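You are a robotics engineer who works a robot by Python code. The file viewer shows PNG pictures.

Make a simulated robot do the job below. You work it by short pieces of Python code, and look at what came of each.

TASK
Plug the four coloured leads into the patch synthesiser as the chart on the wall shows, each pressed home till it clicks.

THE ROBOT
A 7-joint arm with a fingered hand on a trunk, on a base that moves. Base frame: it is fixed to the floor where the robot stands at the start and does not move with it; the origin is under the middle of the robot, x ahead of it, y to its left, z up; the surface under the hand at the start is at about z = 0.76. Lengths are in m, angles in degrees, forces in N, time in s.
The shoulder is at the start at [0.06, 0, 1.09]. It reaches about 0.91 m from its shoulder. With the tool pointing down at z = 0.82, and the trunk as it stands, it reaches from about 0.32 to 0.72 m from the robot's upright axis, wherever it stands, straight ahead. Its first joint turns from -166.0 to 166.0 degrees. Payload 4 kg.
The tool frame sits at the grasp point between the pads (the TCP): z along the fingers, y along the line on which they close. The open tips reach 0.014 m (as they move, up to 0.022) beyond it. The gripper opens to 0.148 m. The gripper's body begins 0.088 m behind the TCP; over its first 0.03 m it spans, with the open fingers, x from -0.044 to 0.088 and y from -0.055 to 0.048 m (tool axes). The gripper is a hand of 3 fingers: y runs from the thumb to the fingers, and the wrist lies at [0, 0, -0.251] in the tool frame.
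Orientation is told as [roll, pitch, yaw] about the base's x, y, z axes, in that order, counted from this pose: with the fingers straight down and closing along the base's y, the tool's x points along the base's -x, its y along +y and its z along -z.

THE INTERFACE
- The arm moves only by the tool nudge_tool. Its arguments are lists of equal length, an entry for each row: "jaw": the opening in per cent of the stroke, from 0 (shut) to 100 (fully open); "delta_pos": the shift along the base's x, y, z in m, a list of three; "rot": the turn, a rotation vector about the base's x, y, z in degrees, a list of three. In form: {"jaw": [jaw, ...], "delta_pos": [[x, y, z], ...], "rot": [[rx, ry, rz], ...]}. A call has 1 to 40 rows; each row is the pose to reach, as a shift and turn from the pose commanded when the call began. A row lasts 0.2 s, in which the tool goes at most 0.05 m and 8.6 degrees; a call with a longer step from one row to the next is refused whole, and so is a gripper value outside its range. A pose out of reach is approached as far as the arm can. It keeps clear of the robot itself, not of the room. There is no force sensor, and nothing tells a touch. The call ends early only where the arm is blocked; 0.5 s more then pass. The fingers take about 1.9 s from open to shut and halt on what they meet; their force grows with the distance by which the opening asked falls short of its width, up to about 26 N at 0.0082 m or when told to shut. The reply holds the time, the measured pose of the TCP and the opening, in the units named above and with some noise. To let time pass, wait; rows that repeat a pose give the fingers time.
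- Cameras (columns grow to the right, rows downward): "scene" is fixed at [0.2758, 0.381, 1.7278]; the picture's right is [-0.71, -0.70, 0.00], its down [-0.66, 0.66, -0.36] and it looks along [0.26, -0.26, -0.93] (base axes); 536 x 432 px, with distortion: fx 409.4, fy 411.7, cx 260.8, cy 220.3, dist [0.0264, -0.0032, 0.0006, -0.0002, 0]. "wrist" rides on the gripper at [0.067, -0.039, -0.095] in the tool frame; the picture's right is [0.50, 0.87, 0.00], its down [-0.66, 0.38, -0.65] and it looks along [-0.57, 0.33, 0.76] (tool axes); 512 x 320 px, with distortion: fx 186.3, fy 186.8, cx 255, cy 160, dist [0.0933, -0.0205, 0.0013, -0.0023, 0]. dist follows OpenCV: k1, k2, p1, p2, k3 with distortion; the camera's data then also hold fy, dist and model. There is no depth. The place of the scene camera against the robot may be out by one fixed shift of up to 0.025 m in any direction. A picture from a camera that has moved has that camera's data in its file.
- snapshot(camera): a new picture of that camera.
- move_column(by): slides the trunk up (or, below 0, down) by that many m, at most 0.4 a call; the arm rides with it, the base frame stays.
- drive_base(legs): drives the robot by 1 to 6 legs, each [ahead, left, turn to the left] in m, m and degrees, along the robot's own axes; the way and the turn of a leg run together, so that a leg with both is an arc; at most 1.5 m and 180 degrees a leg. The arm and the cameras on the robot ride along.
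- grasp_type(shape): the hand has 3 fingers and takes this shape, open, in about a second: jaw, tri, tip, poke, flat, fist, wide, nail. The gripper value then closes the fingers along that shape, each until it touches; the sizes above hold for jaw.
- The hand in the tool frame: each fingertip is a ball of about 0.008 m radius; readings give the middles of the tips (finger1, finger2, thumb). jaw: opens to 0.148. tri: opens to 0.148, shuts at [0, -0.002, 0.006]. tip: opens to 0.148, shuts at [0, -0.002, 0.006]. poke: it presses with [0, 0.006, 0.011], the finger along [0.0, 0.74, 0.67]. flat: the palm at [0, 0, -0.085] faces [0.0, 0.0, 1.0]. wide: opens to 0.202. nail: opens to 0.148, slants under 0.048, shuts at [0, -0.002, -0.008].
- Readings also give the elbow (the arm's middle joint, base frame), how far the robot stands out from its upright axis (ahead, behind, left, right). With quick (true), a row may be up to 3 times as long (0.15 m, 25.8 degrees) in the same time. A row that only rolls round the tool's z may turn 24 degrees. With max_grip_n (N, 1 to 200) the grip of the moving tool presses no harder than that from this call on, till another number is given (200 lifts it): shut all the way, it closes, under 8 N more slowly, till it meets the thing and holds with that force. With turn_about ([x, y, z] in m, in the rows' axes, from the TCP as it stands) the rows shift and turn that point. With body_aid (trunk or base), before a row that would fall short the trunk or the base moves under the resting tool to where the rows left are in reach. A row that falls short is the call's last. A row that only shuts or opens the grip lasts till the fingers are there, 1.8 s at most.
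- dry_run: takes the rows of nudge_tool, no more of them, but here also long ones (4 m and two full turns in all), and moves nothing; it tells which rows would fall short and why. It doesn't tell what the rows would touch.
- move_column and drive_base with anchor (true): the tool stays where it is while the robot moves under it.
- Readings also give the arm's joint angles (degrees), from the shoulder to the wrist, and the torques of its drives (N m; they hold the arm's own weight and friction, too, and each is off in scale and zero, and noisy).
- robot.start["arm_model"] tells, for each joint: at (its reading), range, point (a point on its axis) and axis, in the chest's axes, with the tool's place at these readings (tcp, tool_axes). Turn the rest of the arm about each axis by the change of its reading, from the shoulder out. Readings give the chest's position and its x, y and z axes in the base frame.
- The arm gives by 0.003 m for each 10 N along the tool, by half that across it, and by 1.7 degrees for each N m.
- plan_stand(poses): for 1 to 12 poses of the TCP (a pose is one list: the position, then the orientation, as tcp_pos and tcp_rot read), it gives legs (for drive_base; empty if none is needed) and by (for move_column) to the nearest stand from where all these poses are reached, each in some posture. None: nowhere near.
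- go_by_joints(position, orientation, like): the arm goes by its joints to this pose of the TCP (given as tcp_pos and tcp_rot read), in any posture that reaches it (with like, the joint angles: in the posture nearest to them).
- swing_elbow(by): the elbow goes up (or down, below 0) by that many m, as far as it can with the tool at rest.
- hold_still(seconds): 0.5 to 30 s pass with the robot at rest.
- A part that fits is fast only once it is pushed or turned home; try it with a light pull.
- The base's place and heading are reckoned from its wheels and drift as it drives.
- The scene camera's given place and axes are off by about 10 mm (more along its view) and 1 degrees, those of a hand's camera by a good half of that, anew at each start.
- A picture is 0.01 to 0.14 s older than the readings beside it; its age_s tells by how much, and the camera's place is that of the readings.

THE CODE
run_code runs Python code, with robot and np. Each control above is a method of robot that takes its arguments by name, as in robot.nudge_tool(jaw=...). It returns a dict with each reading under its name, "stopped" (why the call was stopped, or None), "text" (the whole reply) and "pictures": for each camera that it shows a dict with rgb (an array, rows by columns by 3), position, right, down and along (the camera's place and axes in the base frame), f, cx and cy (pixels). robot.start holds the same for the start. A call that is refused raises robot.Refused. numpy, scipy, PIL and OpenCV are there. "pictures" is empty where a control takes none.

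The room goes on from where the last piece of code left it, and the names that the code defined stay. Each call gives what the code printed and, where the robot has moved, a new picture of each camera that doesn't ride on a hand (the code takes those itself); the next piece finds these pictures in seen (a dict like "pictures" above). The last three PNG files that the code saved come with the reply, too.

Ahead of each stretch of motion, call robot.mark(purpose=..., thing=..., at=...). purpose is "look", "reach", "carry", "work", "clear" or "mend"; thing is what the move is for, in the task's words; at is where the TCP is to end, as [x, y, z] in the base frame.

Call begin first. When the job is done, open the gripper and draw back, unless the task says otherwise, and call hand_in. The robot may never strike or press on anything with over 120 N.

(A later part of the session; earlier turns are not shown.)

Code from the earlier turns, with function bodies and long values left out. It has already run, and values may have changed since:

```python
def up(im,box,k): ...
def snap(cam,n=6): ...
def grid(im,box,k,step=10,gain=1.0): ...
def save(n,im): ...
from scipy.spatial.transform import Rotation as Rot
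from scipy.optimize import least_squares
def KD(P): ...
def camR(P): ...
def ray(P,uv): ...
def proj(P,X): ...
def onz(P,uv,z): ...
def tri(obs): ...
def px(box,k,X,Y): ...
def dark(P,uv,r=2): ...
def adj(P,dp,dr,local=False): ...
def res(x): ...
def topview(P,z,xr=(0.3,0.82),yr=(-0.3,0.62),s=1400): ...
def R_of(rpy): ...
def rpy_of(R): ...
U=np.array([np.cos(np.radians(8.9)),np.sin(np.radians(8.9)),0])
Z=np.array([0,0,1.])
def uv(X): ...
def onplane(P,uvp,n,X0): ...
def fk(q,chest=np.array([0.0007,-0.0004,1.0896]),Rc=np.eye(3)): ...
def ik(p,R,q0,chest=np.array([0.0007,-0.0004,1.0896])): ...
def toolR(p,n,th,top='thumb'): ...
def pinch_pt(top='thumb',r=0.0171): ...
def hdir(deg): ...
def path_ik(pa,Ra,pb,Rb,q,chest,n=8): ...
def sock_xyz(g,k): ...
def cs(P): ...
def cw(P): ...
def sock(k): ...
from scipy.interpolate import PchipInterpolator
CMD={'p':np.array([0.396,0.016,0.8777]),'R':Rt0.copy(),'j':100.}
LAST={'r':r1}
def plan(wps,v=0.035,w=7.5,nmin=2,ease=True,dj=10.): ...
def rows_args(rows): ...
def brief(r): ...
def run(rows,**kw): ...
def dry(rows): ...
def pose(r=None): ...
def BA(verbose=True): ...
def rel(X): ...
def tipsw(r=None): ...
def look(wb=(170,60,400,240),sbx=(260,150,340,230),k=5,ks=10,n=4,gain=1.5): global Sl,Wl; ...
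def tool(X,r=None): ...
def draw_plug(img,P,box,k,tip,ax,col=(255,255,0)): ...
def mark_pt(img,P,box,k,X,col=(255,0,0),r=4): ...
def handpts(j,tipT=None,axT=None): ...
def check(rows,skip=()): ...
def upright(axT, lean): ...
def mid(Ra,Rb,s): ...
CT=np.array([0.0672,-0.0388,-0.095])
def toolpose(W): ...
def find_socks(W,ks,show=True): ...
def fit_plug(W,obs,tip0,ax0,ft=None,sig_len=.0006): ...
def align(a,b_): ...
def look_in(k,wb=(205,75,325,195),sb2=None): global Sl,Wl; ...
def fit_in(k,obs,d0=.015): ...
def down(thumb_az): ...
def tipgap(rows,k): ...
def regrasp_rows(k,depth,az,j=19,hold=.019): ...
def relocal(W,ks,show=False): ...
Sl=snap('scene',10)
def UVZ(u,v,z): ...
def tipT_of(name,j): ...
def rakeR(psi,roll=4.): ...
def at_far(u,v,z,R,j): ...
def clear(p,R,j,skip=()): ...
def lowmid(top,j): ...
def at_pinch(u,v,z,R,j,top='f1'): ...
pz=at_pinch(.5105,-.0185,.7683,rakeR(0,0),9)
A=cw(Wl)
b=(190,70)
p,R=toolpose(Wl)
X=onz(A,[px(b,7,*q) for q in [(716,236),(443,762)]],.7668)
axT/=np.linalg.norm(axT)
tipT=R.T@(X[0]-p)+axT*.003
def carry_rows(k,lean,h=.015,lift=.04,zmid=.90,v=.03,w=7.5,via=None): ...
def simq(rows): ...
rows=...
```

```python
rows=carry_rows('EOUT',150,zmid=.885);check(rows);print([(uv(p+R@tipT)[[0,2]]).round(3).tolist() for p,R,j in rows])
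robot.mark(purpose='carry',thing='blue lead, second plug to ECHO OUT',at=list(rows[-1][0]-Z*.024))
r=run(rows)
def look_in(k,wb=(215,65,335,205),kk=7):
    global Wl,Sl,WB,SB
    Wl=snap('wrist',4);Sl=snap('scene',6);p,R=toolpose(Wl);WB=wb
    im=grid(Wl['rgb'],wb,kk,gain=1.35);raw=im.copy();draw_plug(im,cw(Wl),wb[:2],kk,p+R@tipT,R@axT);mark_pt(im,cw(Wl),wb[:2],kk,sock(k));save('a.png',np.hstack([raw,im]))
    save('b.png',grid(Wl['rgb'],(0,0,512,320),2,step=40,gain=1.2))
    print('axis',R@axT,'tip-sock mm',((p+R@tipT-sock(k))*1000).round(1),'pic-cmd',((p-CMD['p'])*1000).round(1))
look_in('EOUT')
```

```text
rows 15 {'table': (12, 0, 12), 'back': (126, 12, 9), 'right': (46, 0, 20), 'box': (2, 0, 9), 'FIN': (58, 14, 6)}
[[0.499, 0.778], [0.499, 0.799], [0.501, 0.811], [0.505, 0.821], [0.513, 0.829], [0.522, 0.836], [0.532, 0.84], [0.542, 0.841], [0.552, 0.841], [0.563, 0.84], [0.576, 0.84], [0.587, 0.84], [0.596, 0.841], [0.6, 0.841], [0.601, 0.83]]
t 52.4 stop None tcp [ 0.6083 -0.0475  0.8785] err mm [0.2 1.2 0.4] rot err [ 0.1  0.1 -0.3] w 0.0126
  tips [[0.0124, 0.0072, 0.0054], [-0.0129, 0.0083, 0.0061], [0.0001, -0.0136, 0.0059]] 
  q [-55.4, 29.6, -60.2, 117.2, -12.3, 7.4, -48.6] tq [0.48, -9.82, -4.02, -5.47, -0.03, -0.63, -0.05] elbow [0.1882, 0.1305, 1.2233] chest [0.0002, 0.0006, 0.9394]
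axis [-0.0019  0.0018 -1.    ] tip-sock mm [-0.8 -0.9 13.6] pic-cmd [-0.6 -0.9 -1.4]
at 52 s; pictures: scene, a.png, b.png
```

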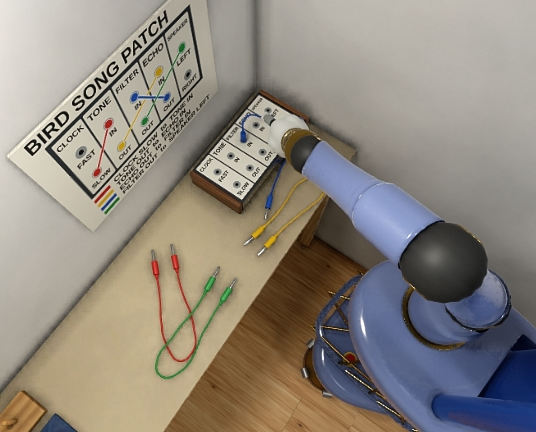

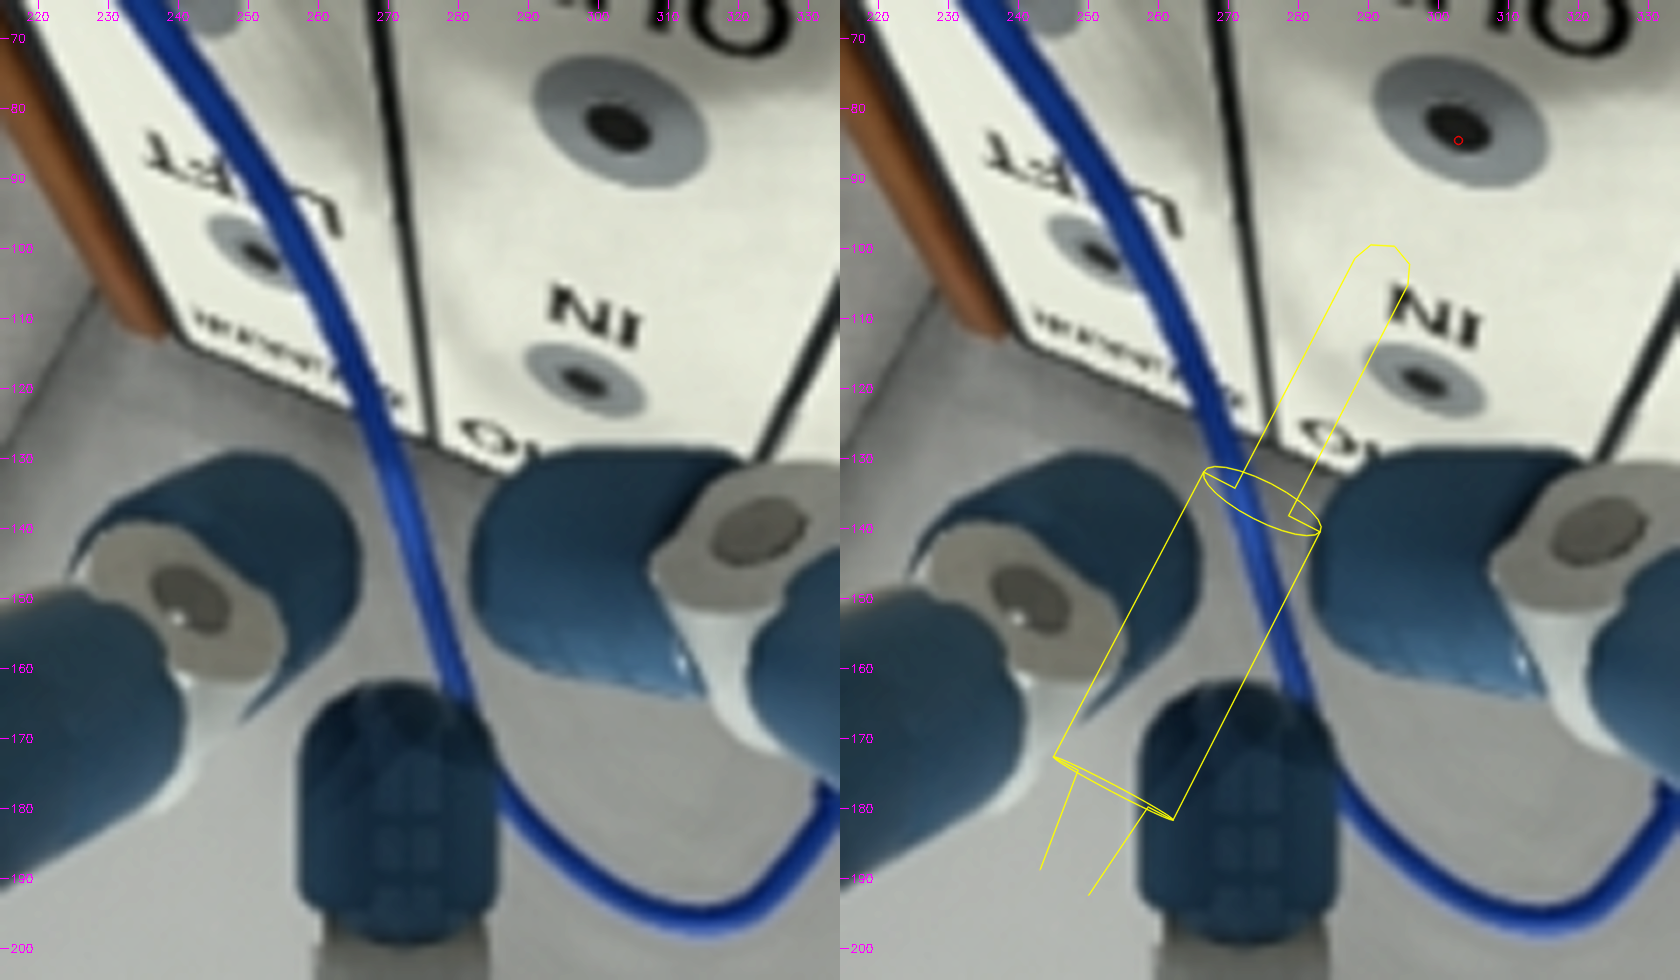

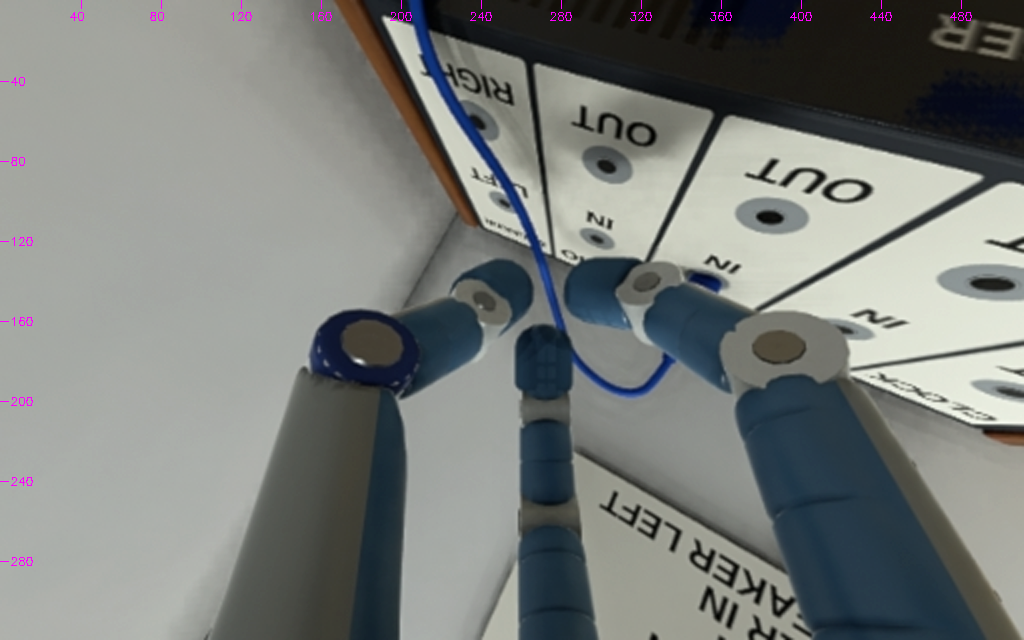

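```python
Sl=snap('scene',12)
def topzoom(P,c,z=.7668,half=.06,s=8000,name='a.png'):
    xr=(c[0]-half,c[0]+half);yr=(c[1]-half,c[1]+half);save(name,topview(P,z,xr,yr,s))
    return lambda X,Y: np.array([xr[1]-Y/s,yr[1]-X/s,z])
tz=topzoom(cs(Sl),(.505,.07),half=.07,s=7000)
save('b.png',grid(Sl['rgb'],(220,90,330,260),6,gain=1.2))
```

```text
at 52 s; pictures: a.png, b.png
```

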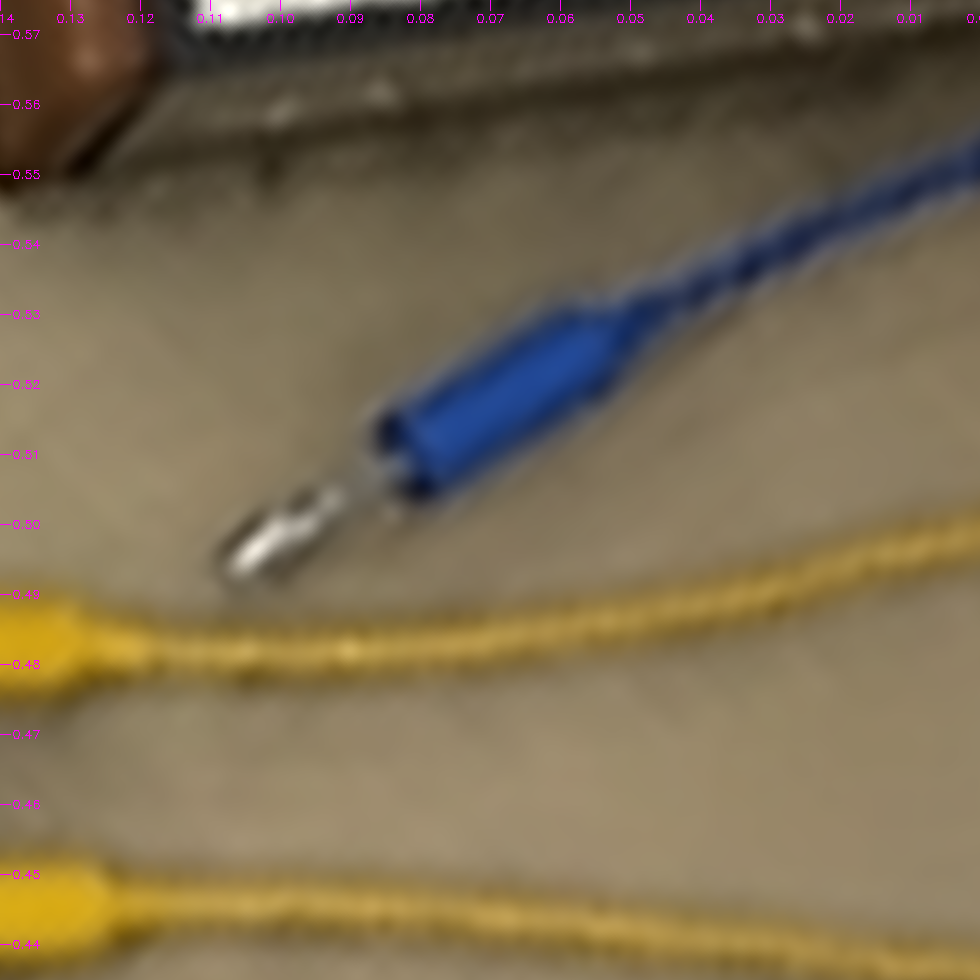

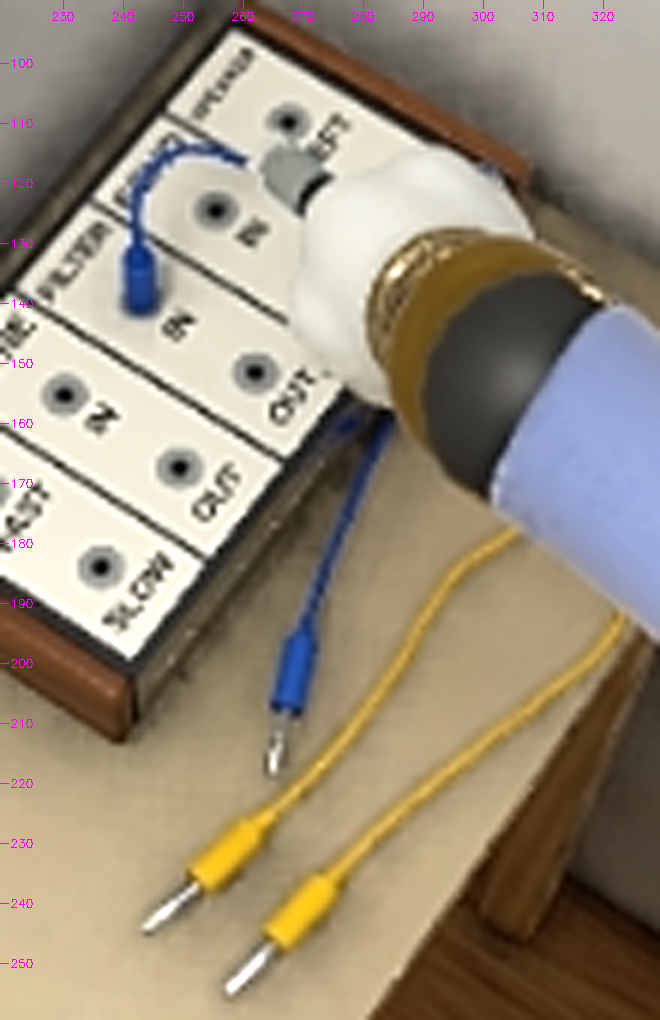

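```python
def rakeR(psi,roll=0.,th=40):
    h=hdir(98.9-psi);n=Rot.from_rotvec(h*np.radians(roll)).apply(Z);return toolR(h,n,th,'f1')
print(uv([tz(228,570),tz(405,462),tz(598,345)]))
Rq=rakeR(20)
w1=at_pinch(.522,-.021,.786,Rq,24);w0=at_pinch(.512,-.025,.835,mid(CMD['R'],Rq,.85),24)
pm=(CMD['p']+w0[0])/2+Z*.02-U*.01
rows=plan([(pm,mid(CMD['R'],Rq,.45),20),w0,w1],v=.035);check(rows)
check([at_pinch(.522,-.021,.7695,Rq,24)])
robot.mark(purpose='mend',thing='blue lead, second plug left on the table',at=list(at_pinch(.511,-.017,.7683,rakeR(2),9)[0]))
r=run(rows);print(uv(tipsw()))
look(wb=(170,50,350,240),sbx=(240,140,330,230),k=5,ks=9,gain=1.6)
```

```text
[[ 0.5042  0.0298  0.7668]
 [ 0.5156  0.0024  0.7668]
 [ 0.5278 -0.0274  0.7668]]
rows 15 {'table': (17, 14, 6), 'back': (131, 0, 9), 'right': (38, 14, 20), 'box': (5, 14, 9), 'FIN': (59, 0, 6)}
rows 1 {'table': (0, 0, 6), 'back': (189, 0, 9), 'right': (38, 0, 20), 'box': (5, 0, 9), 'FIN': (95, 0, 9)}
t 55.8 stop None tcp [0.5201 0.0644 0.7979] err mm [ 0.4  0.4 -1.5] rot err [-0.1  0.3 -0.1] w 0.0338
  tips [[0.0223, 0.0133, 0.0053], [-0.0224, 0.0129, 0.0057], [0.0, -0.0255, 0.0065]] 
  q [0.3, 35.6, -20.1, 109.4, 68.2, 70.2, -82.0] tq [-0.29, -14.96, -1.65, -4.03, 0.56, 0.59, -0.1] elbow [0.2826, -0.0134, 1.1915] chest [0.0, 0.0009, 0.9386]
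[[ 0.5313  0.0025  0.8143]
 [ 0.5434 -0.0283  0.7842]
 [ 0.5019 -0.0123  0.7841]]
at 56 s; pictures: scene, a.png, b.png
```

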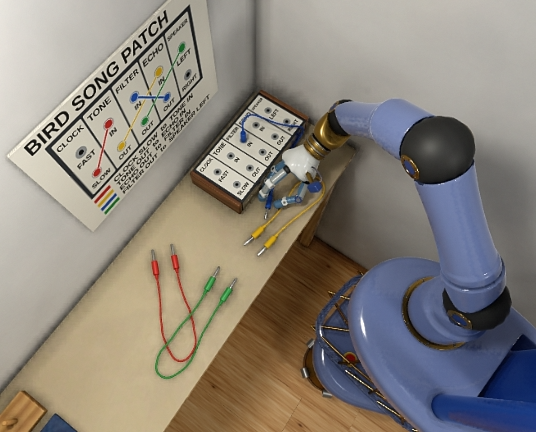

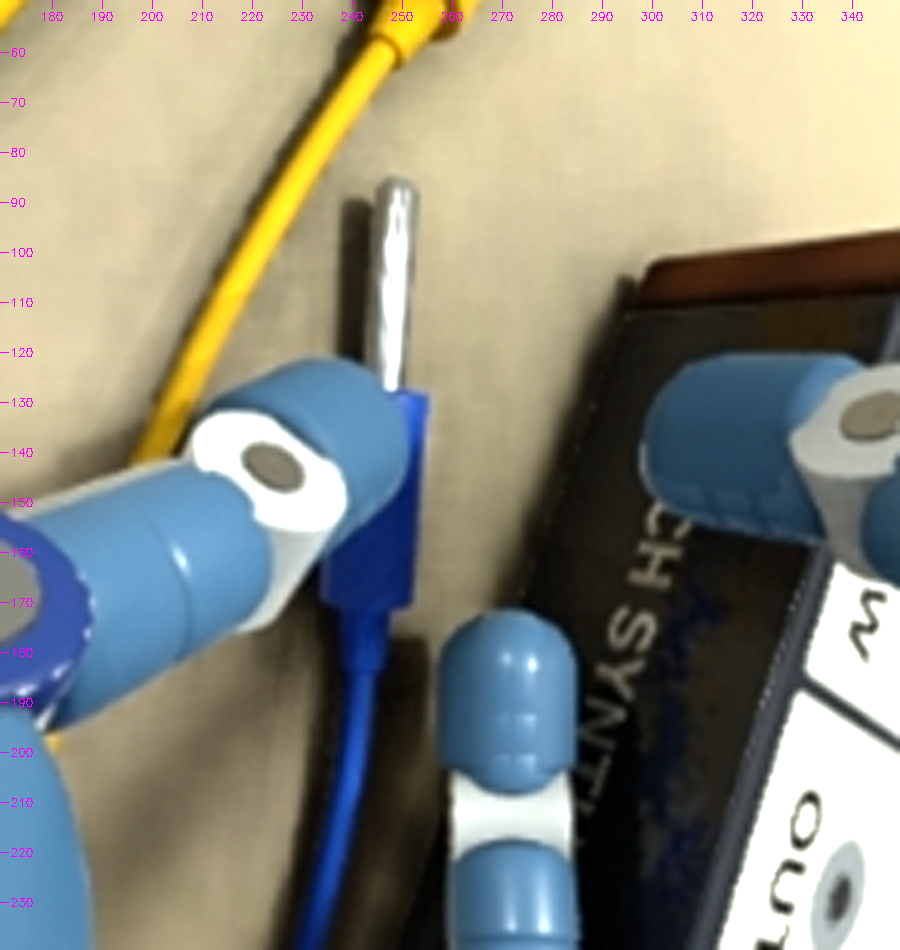

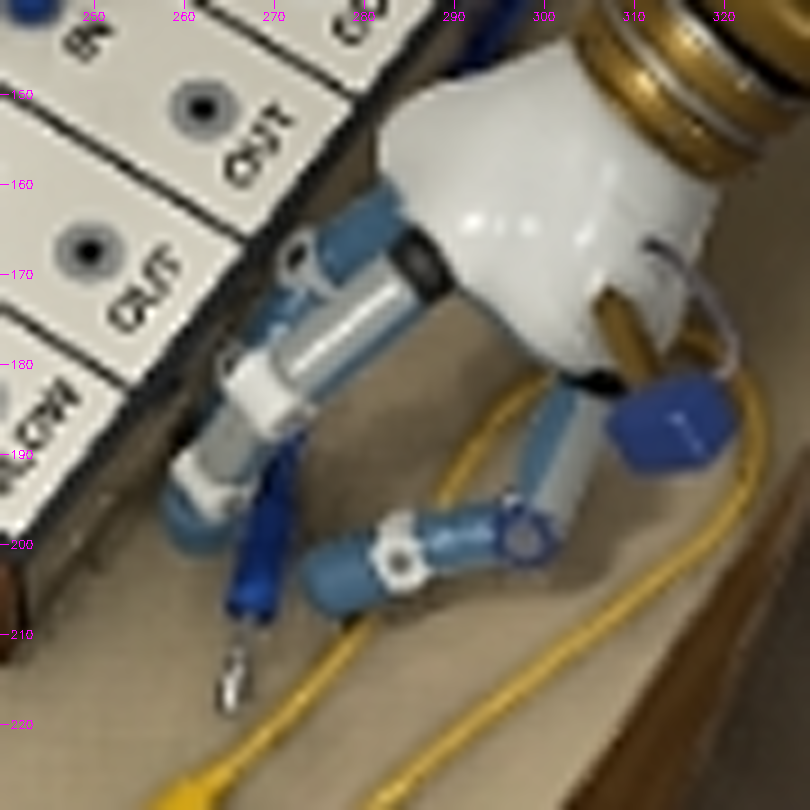

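```python
A=cw(Wl);b=(170,50);p,R=toolpose(Wl)
X=onz(A,[px(b,5,*q) for q in [(398,178),(385,400),(367,600)]],.7668);print('plug',uv(X))
print('yellow',uv(onz(A,[px(b,5,*q) for q in [(340,115),(240,280),(160,450)]],.7623)))
print('tips',uv(p+np.array(LAST['r']['fingertips'])@R.T),'pic-cmd',uv(p-CMD['p']))
```

```text
plug [[ 0.5049  0.0295  0.7668]
 [ 0.5171  0.0008  0.7668]
 [ 0.5278 -0.0273  0.7668]]
yellow [[ 0.4953  0.0333  0.7623]
 [ 0.4912  0.0049  0.7623]
 [ 0.4903 -0.0204  0.7623]]
tips [[ 0.5307  0.0015  0.8138]
 [ 0.5427 -0.0293  0.7838]
 [ 0.5012 -0.0133  0.7836]] pic-cmd [-0.0003 -0.0007 -0.002 ]
at 56 s; pictures: none, as the robot has not moved
```

```python
rows=[at_pinch(.5225,-.016,.779,rakeR(18),22),at_pinch(.5225,-.0135,.7725,rakeR(17),20),at_pinch(.5215,-.0135,.7705,rakeR(16),20),at_pinch(.5175,-.0135,.7702,rakeR(10),17),at_pinch(.5135,-.0135,.7695,rakeR(4),14)]
Rq=rakeR(2);pz=at_pinch(.5125,-.0135,.7692,Rq,9)[0]
rows+=[(pz,Rq,9.),(pz,Rq,5.)];check(rows)
robot.mark(purpose='reach',thing='blue lead, second plug',at=list(pz))
r=run(rows,max_grip_n=6);print(uv(tipsw()))
look(wb=(190,70,350,220),sbx=(240,140,330,230),k=7,ks=9,gain=1.6)
```

```text
rows 7 {'table': (0, 5, 6), 'back': (185, 4, 9), 'right': (31, 5, 20), 'box': (1, 4, 9), 'FIN': (95, 0, 9)}
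t 58.0 stop None tcp [0.5088 0.0671 0.7777] err mm [ 0.4  0.7 -0.7] rot err [-0.3  0.  -0. ] w 0.0198
  tips [[0.0117, 0.0058, 0.0037], [-0.0122, 0.0079, 0.0044], [0.0002, -0.0148, 0.0054]] 
  q [0.4, 43.6, -19.5, 98.4, 58.5, 79.8, -87.4] tq [-0.18, -15.14, -1.52, -3.89, 0.33, 0.48, -0.06] elbow [0.3195, -0.0131, 1.1603] chest [-0.0001, 0.0008, 0.9386]
[[ 0.5126 -0.0012  0.7853]
 [ 0.5259 -0.0138  0.7698]
 [ 0.5001 -0.0125  0.7687]]
at 58 s; pictures: scene, a.png, b.png
```

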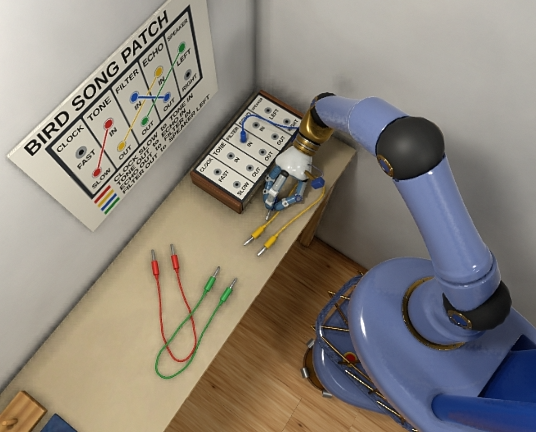

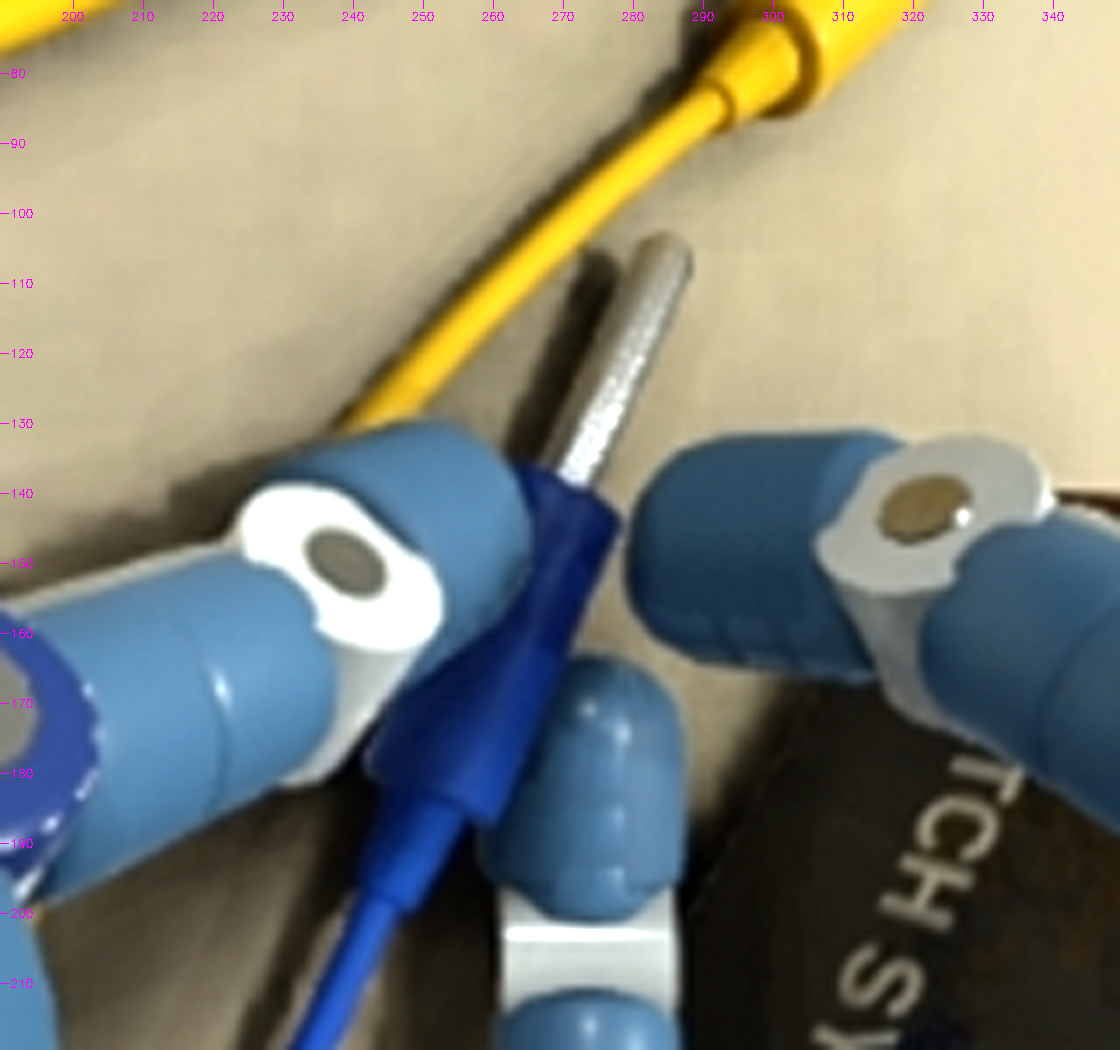

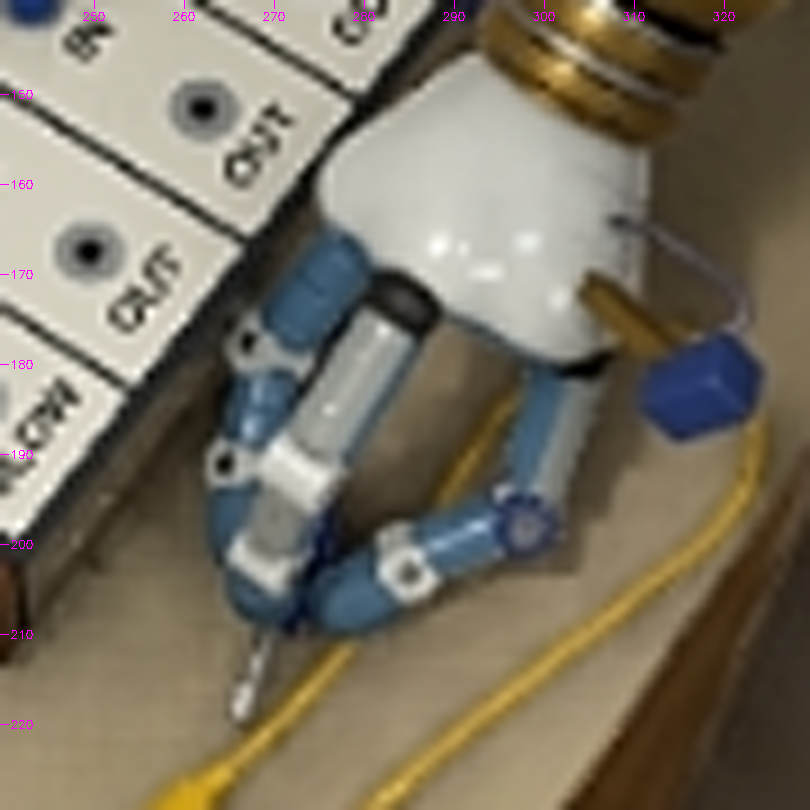

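```python
A=cw(Wl);b=(190,70);p,R=toolpose(Wl)
X=onz(A,[px(b,7,*q) for q in [(663,258),(428,790)]],.7668);print(uv(X),np.linalg.norm(X[0]-X[1]))
axT=R.T@(X[0]-X[1]);axT/=np.linalg.norm(axT);tipT=R.T@(X[0]-p)+axT*.003;print(tipT,axT)
robot.mark(purpose='carry',thing='blue lead, second plug to ECHO OUT',at=list(sock('EOUT')+Z*.04))
c=CMD['p'].copy()
r=run([(c+Z*dz-U*dz*.1,Rq,5.) for dz in (.003,.009,.018,.03,.04)]);print(uv(tipsw()))
look(wb=(190,70,350,220),sbx=(240,140,330,230),k=7,ks=9,gain=1.6)
```

```text
[[ 0.5009  0.0277  0.7668]
 [ 0.5153 -0.0296  0.7668]] 0.05909225419372589
[ 0.0229 -0.0008  0.0405] [0.6746 0.0711 0.7348]
t 59.4 stop None tcp [0.5032 0.0663 0.818 ] err mm [-1.2  0.5 -0.4] rot err [-0.3  0.  -0. ] w 0.0157
  tips [[0.0104, 0.0054, 0.0044], [-0.0123, 0.0068, 0.0058], [0.0002, -0.0148, 0.0054]] 
  q [0.0, 38.5, -20.0, 99.1, 56.4, 81.9, -83.9] tq [0.19, -14.82, -1.43, -4.61, 0.43, 0.76, -0.01] elbow [0.2984, -0.0141, 1.1819] chest [-0.0001, 0.0009, 0.9386]
[[ 0.5073 -0.0014  0.8241]
 [ 0.5194 -0.013   0.8087]
 [ 0.4945 -0.0124  0.809 ]]
at 59 s; pictures: scene, a.png, b.png
```

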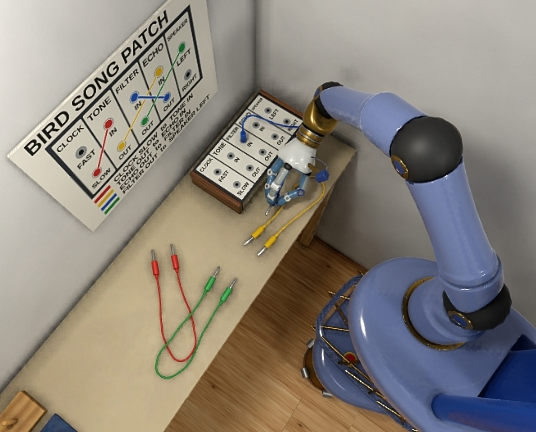

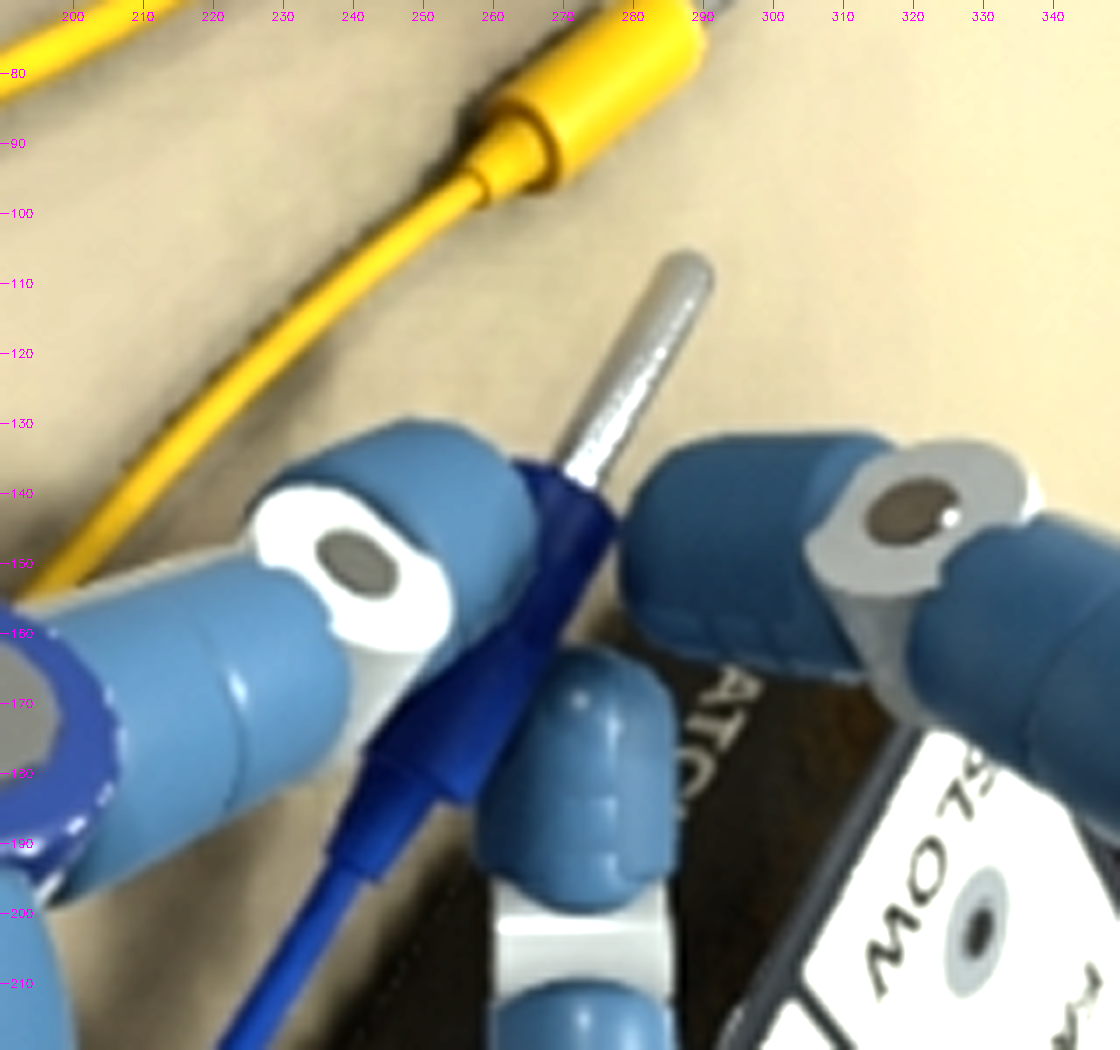

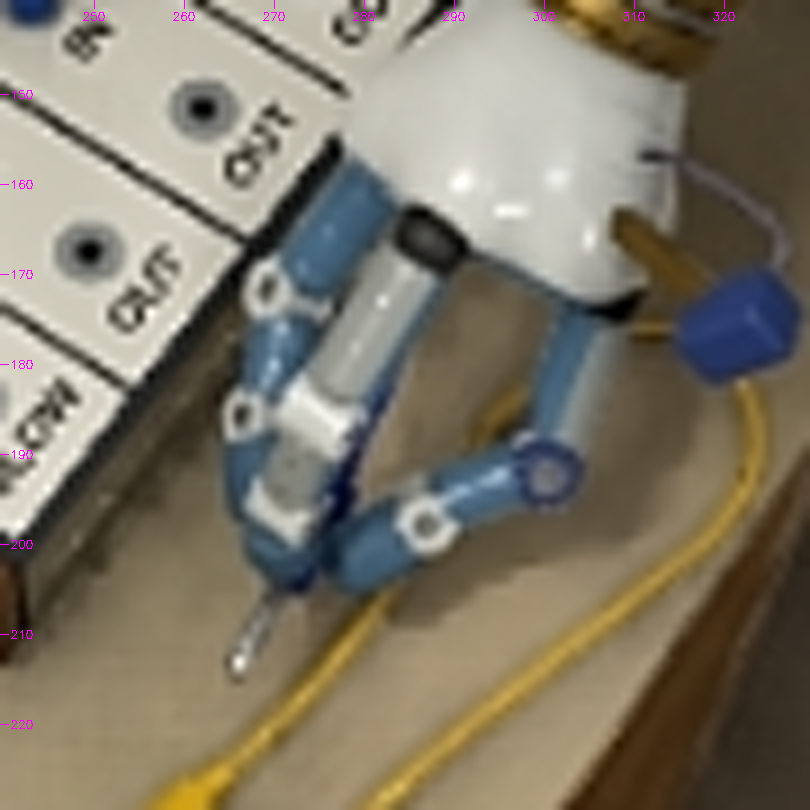

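```python
def pair(top):
    ft=np.array(LAST['r']['fingertips']);idx={'f1':0,'f2':1,'thumb':2};return [ft[i] for n,i in idx.items() if n!=top]
def fit_plug(W,obs,tip0,ax0,ft=None,A=None):
    p,R=toolpose(W)
    def unpack(x):
        a=ax0+x[3:6];return x[:3],a/np.linalg.norm(a)
    def f(x):
        t,a=unpack(x);r=[[x[3:6]@ax0*100],x[3:6]/.2,(x[:3]-tip0)/.01]
        for P,u_,s,sg in obs: r.append((proj(P,p+R@(t-a*s))[0]-u_)/sg)
        if ft is not None:
            d=[np.linalg.norm(np.cross(q-t,a)) for q in ft];r.append([(d[0]-d[1])/.001])
        return np.concatenate(r)
    o=least_squares(f,np.r_[tip0,0,0,0],x_scale=.001);t,a=unpack(o.x)
    sd=np.sqrt(np.diag(np.linalg.inv(o.jac.T@o.jac)))[:3]*1000
    print('tip',t,'ax',a,'res',o.fun[7:].round(1),'sd',sd.round(1))
    if ft is not None: print('  finger s',[round((t-q)@a*1000,1) for q in ft],'dist',[round(np.linalg.norm(np.cross(q-t,a))*1000,1) for q in ft])
    return t,a
Wk=cw(Wl);Sk=cs(Sl);b=(190,70)
tipT,axT=fit_plug(Wl,[(Wk,px(b,7,685,277),.003,.5),(Wk,px(b,7,415,773),.062,.6),(Wk,px(b,7,357,866),.0715,.7),(Sk,px((240,140),9,239,662),.003,.5)],tipT,axT,pair('f1'))
def carry_rows(k,lean,h=.015,zmid=.90,v=.03,w=7.5,via=None):
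    Ri=upright(axT,lean);ti=sock(k)+Z*h-Ri@tipT;j=CMD['j']
    pm=CMD['p']*.6+ti*.4 if via is None else np.array(via,float);pm[2]=zmid
    return plan([(pm,mid(CMD['R'],Ri,.45),j),(ti+Z*.010,mid(CMD['R'],Ri,.95),j),(ti,Ri,j)],v=v,w=w)
rows=carry_rows('EOUT',150,zmid=.885,w=7);check(rows);print([(uv(p+R@tipT)[[0,2]]).round(3).tolist() for p,R,j in rows])
r=run(rows);look_in('EOUT')
```

```text
tip [0.022  0.0031 0.0412] ax [0.6416 0.173  0.7472] res [ 0.3  0.3 -0.8  0.2  0.8 -0.1  0.5  1.2  0.1] sd [0.5 0.4 0.6]
  finger s [np.float64(47.8), np.float64(43.8)] dist [np.float64(12.5), np.float64(12.4)]
rows 16 {'table': (47, 0, 12), 'back': (120, 13, 9), 'right': (35, 0, 20), 'box': (13, 0, 9), 'FIN': (56, 15, 7)}
[[0.503, 0.812], [0.507, 0.82], [0.511, 0.83], [0.516, 0.838], [0.522, 0.844], [0.528, 0.848], [0.534, 0.848], [0.542, 0.845], [0.552, 0.843], [0.562, 0.841], [0.573, 0.84], [0.584, 0.839], [0.592, 0.839], [0.598, 0.839], [0.601, 0.836], [0.601, 0.83]]
t 63.1 stop None tcp [ 0.6078 -0.0485  0.8744] err mm [-1.6 -0.8 -0.9] rot err [ 0.  0. -0.] w 0.0077
  tips [[0.0098, 0.0063, 0.0056], [-0.0101, 0.0056, 0.0062], [-0.0003, -0.0118, 0.0062]] 
  q [-47.6, 26.3, -52.2, 113.3, -8.3, 14.3, -62.4] tq [-0.18, -10.12, -3.62, -5.91, -0.17, -0.51, -0.06] elbow [0.1962, 0.1024, 1.2303] chest [0.0, 0.001, 0.9385]
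axis [-0.0019  0.0022 -1.    ] tip-sock mm [-0.6 -0.8 13.3] pic-cmd [-0.4 -0.9 -1.7]
at 63 s; pictures: scene, a.png, b.png
```

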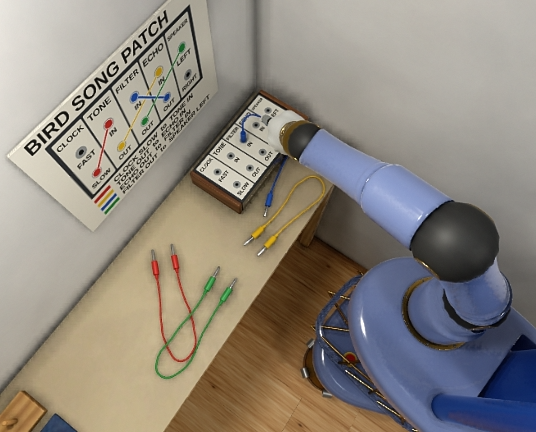

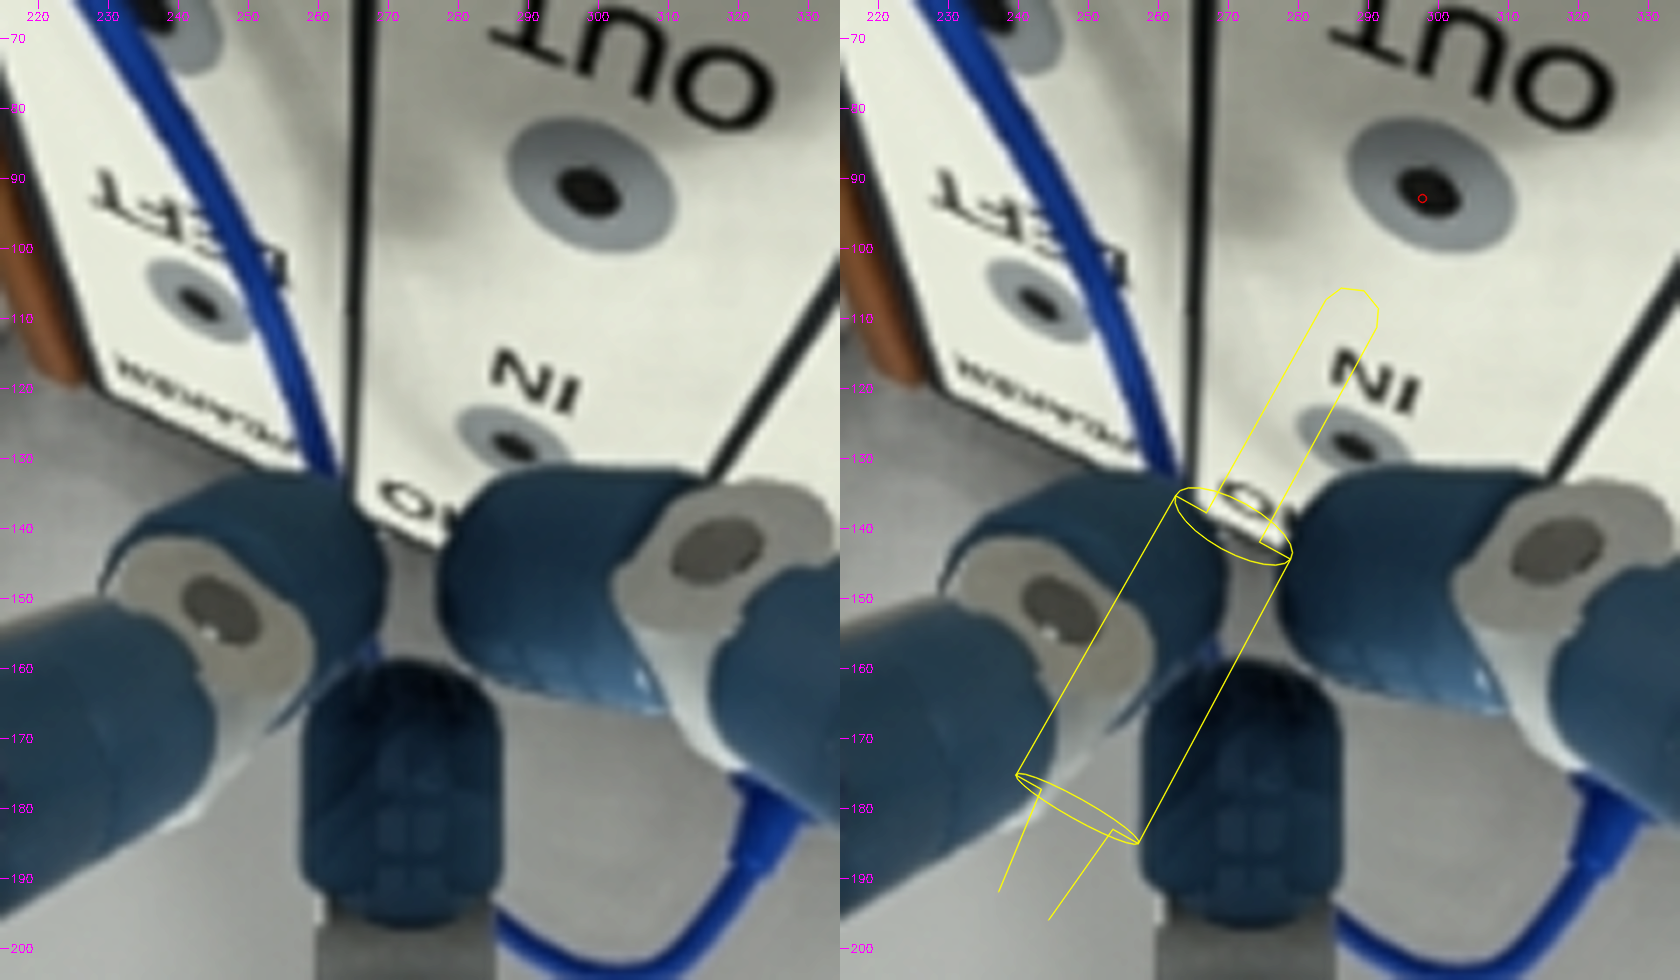

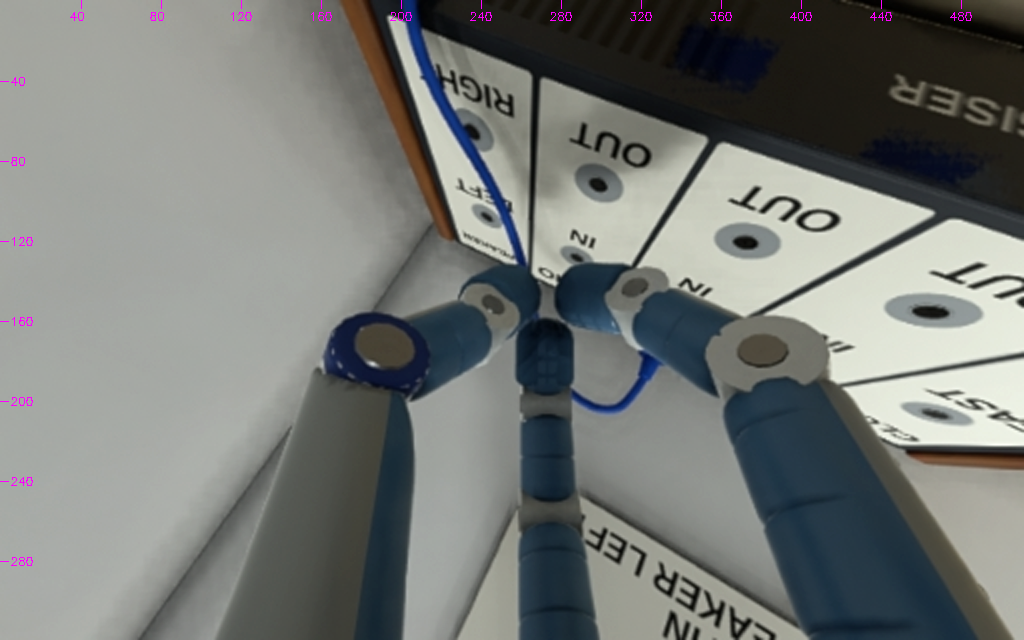

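```python
Sl=snap('scene',12)
tz=topzoom(cs(Sl),(.505,.07),half=.07,s=7000)
save('b.png',grid(Sl['rgb'],(220,90,330,260),6,gain=1.2))
print(LAST['r']['text'])
```

```text
time_s: 63.1
tcp_pos: [0.6078, -0.0485, 0.8744]
tcp_rot: [-13.0, -39.9, -10.2]
width: 0.0077
shape: jaw
fingertips: [[0.0098, 0.0063, 0.0056], [-0.0101, 0.0056, 0.0062], [-0.0003, -0.0118, 0.0062]]
joint angles: [-47.6, 26.3, -52.2, 113.3, -8.3, 14.3, -62.4]
joint torques: [-0.18, -10.12, -3.62, -5.91, -0.17, -0.51, -0.06]
elbow: [0.1962, 0.1024, 1.2303]
joints allow a turn about the tool's z of: [300.0, -150.0]
trunk travel left (down, up): [-0.375, 0.215]
robot x, y, heading: [-0.0035, 0.0006, 0.0]
stands out: [0.638, 0.285, 0.335, 0.261]
chest position: [0.0, 0.001, 0.9385]
chest axes: [[1.0, 0.0, -0.0001], [0.0, 1.0, -0.0002], [0.0001, 0.0002, 1.0]]
at 63 s; pictures: a.png, b.png
```

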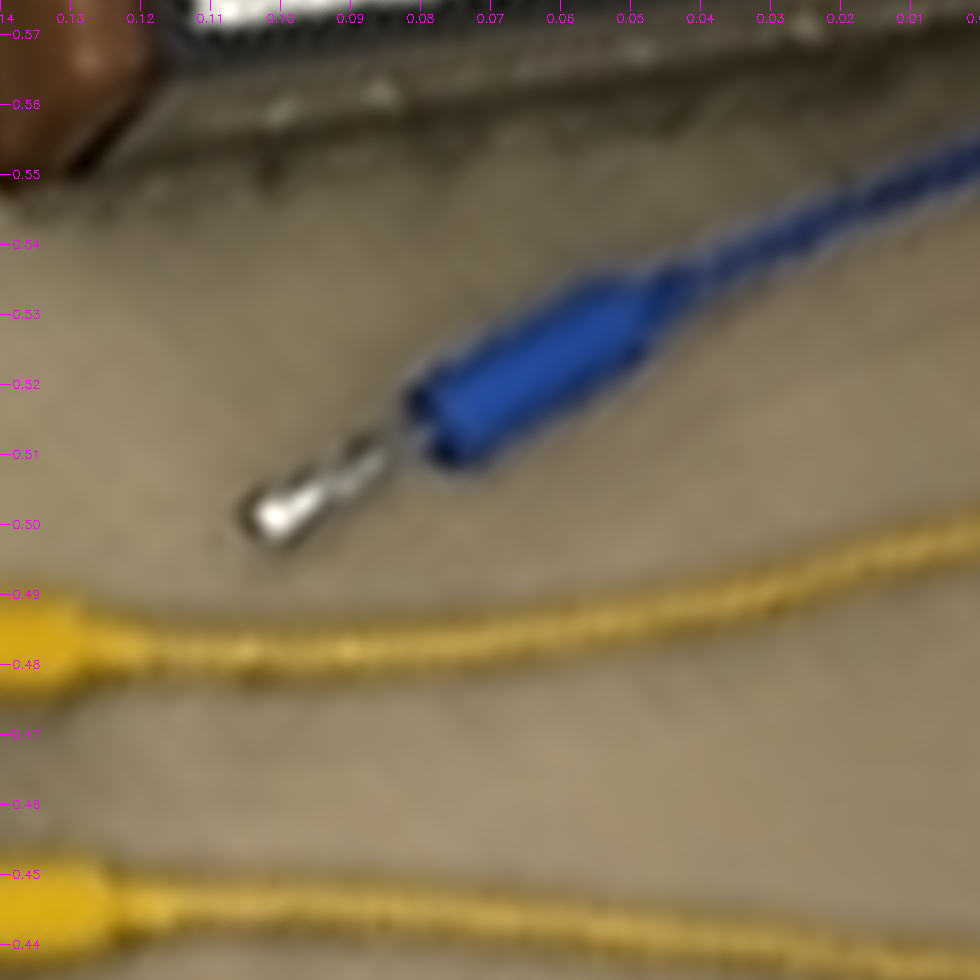

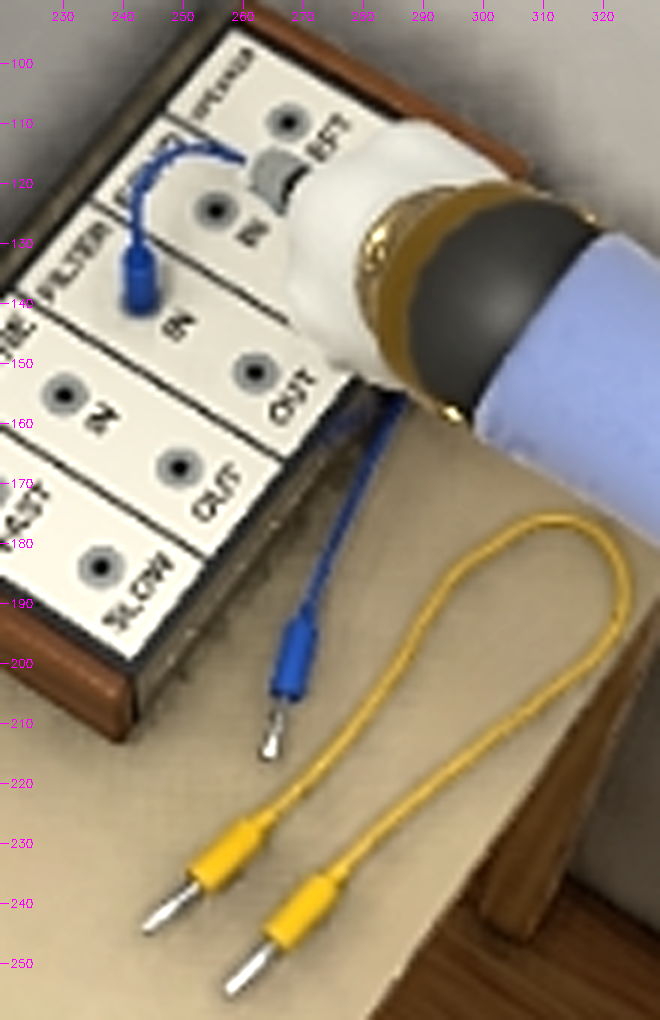

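```python
XP=np.array([tz(243,525),tz(432,428),tz(632,315)]);print(uv(XP))
def pickR(psi,th=40,top='thumb'): return toolR(hdir(98.9-psi),Z,th,top)
def atp(u,v,z,R,j): return at_pinch(u,v,z,R,j,'thumb')
Rq=pickR(21)
w1=atp(.5255,-.023,.786,Rq,23);w0=atp(.512,-.025,.84,mid(CMD['R'],Rq,.88),23)
pm=(CMD['p']+w0[0])/2+Z*.03-U*.015
rows=plan([(pm,mid(CMD['R'],Rq,.45),20),w0,w1],v=.035,w=8.2);check(rows);print(simq(rows),np.degrees(Rot.from_matrix(Rq@CMD['R'].T).magnitude()));dry(rows)
check([atp(.5255,-.021,.7695,Rq,21)])
```

```text
[[ 0.5103  0.0267  0.7668]
 [ 0.5198 -0.0022  0.7668]
 [ 0.5313 -0.0329  0.7668]]
rows 22 {'table': (17, 21, 0), 'back': (128, 0, 9), 'right': (37, 20, 20), 'box': (3, 21, 3), 'FIN': (57, 0, 6)}
[  15.   34.   -1.  109. -119.  -62. -137.] 165.83415372162642
every row is in reach
fingertips at the last pose, as now bent (base frame): [[0.533, 0.061, 0.791], [0.513, 0.065, 0.791], [0.525, 0.074, 0.804]]
rows 1 {'table': (0, 0, 0), 'back': (156, 0, 21), 'right': (39, 0, 20), 'box': (3, 0, 3), 'FIN': (63, 0, 21)}
at 63 s; pictures: scene
```

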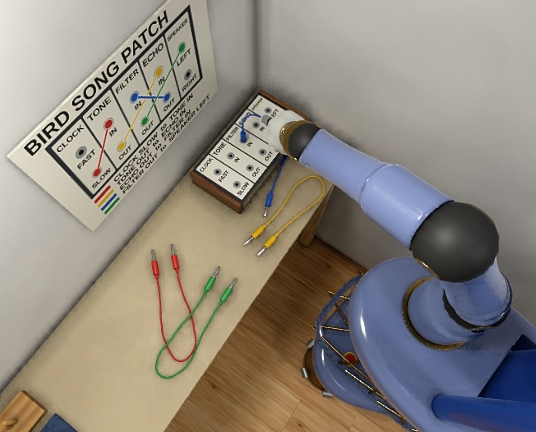

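```python
def blend(Ra,Rb,s,wrap=0):
    c=np.cross(Ra[:,2],Rb[:,2]);n=np.linalg.norm(c);sw=c/max(n,1e-9)*np.arctan2(n,Ra[:,2]@Rb[:,2])
    M=(Rot.from_rotvec(sw).as_matrix()@Ra).T@Rb;tw=np.arctan2(M[1,0],M[0,0])+wrap*2*np.pi
    return Rot.from_rotvec(sw*s).as_matrix()@Ra@Rot.from_rotvec([0,0,tw*s]).as_matrix()
def path(pts,ss,Rb,js,n=12,wrap=0,rs=None,**kw):
    """positions pts at parameters ss (0..1), turning to Rb by swing and roll"""
    fp=PchipInterpolator([0]+list(ss),np.array([CMD['p']]+list(pts)));S=np.linspace(0,1,n+1)[1:]
    RS=S if rs is None else np.interp(S,[0]+list(ss),[0]+list(rs))
    return plan([(fp(s),blend(CMD['R'],Rb,q,wrap),float(np.interp(s,[0]+list(ss),[CMD['j']]+list(js)))) for s,q in zip(S,RS)],**kw)
rows=path([pm,w0[0],w1[0]],[.42,.85,1],Rq,[20,23,23],rs=[.45,.92,1],v=.035,w=8.2);check(rows);print(simq(rows));dry(rows)
```

```text
rows 24 {'table': (17, 23, 0), 'back': (126, 0, 9), 'right': (37, 23, 20), 'box': (3, 23, 3), 'FIN': (56, 0, 6)}
[  45.   40.   37.  109. -141.  -47. -122.]
would fall short: row 20, 21, 22, 23, 24 (row 20: joint 2, 7 at its end (1 is at the shoulder); short by 0.005 m and 6.0 degrees; another posture of the arm reaches the last pose; with body_aid the robot looks for a place from which the rows are in reach)
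fingertips at the last pose, as now bent (base frame): [[0.533, 0.061, 0.791], [0.513, 0.065, 0.791], [0.525, 0.074, 0.804]]
at 63 s; pictures: scene
```

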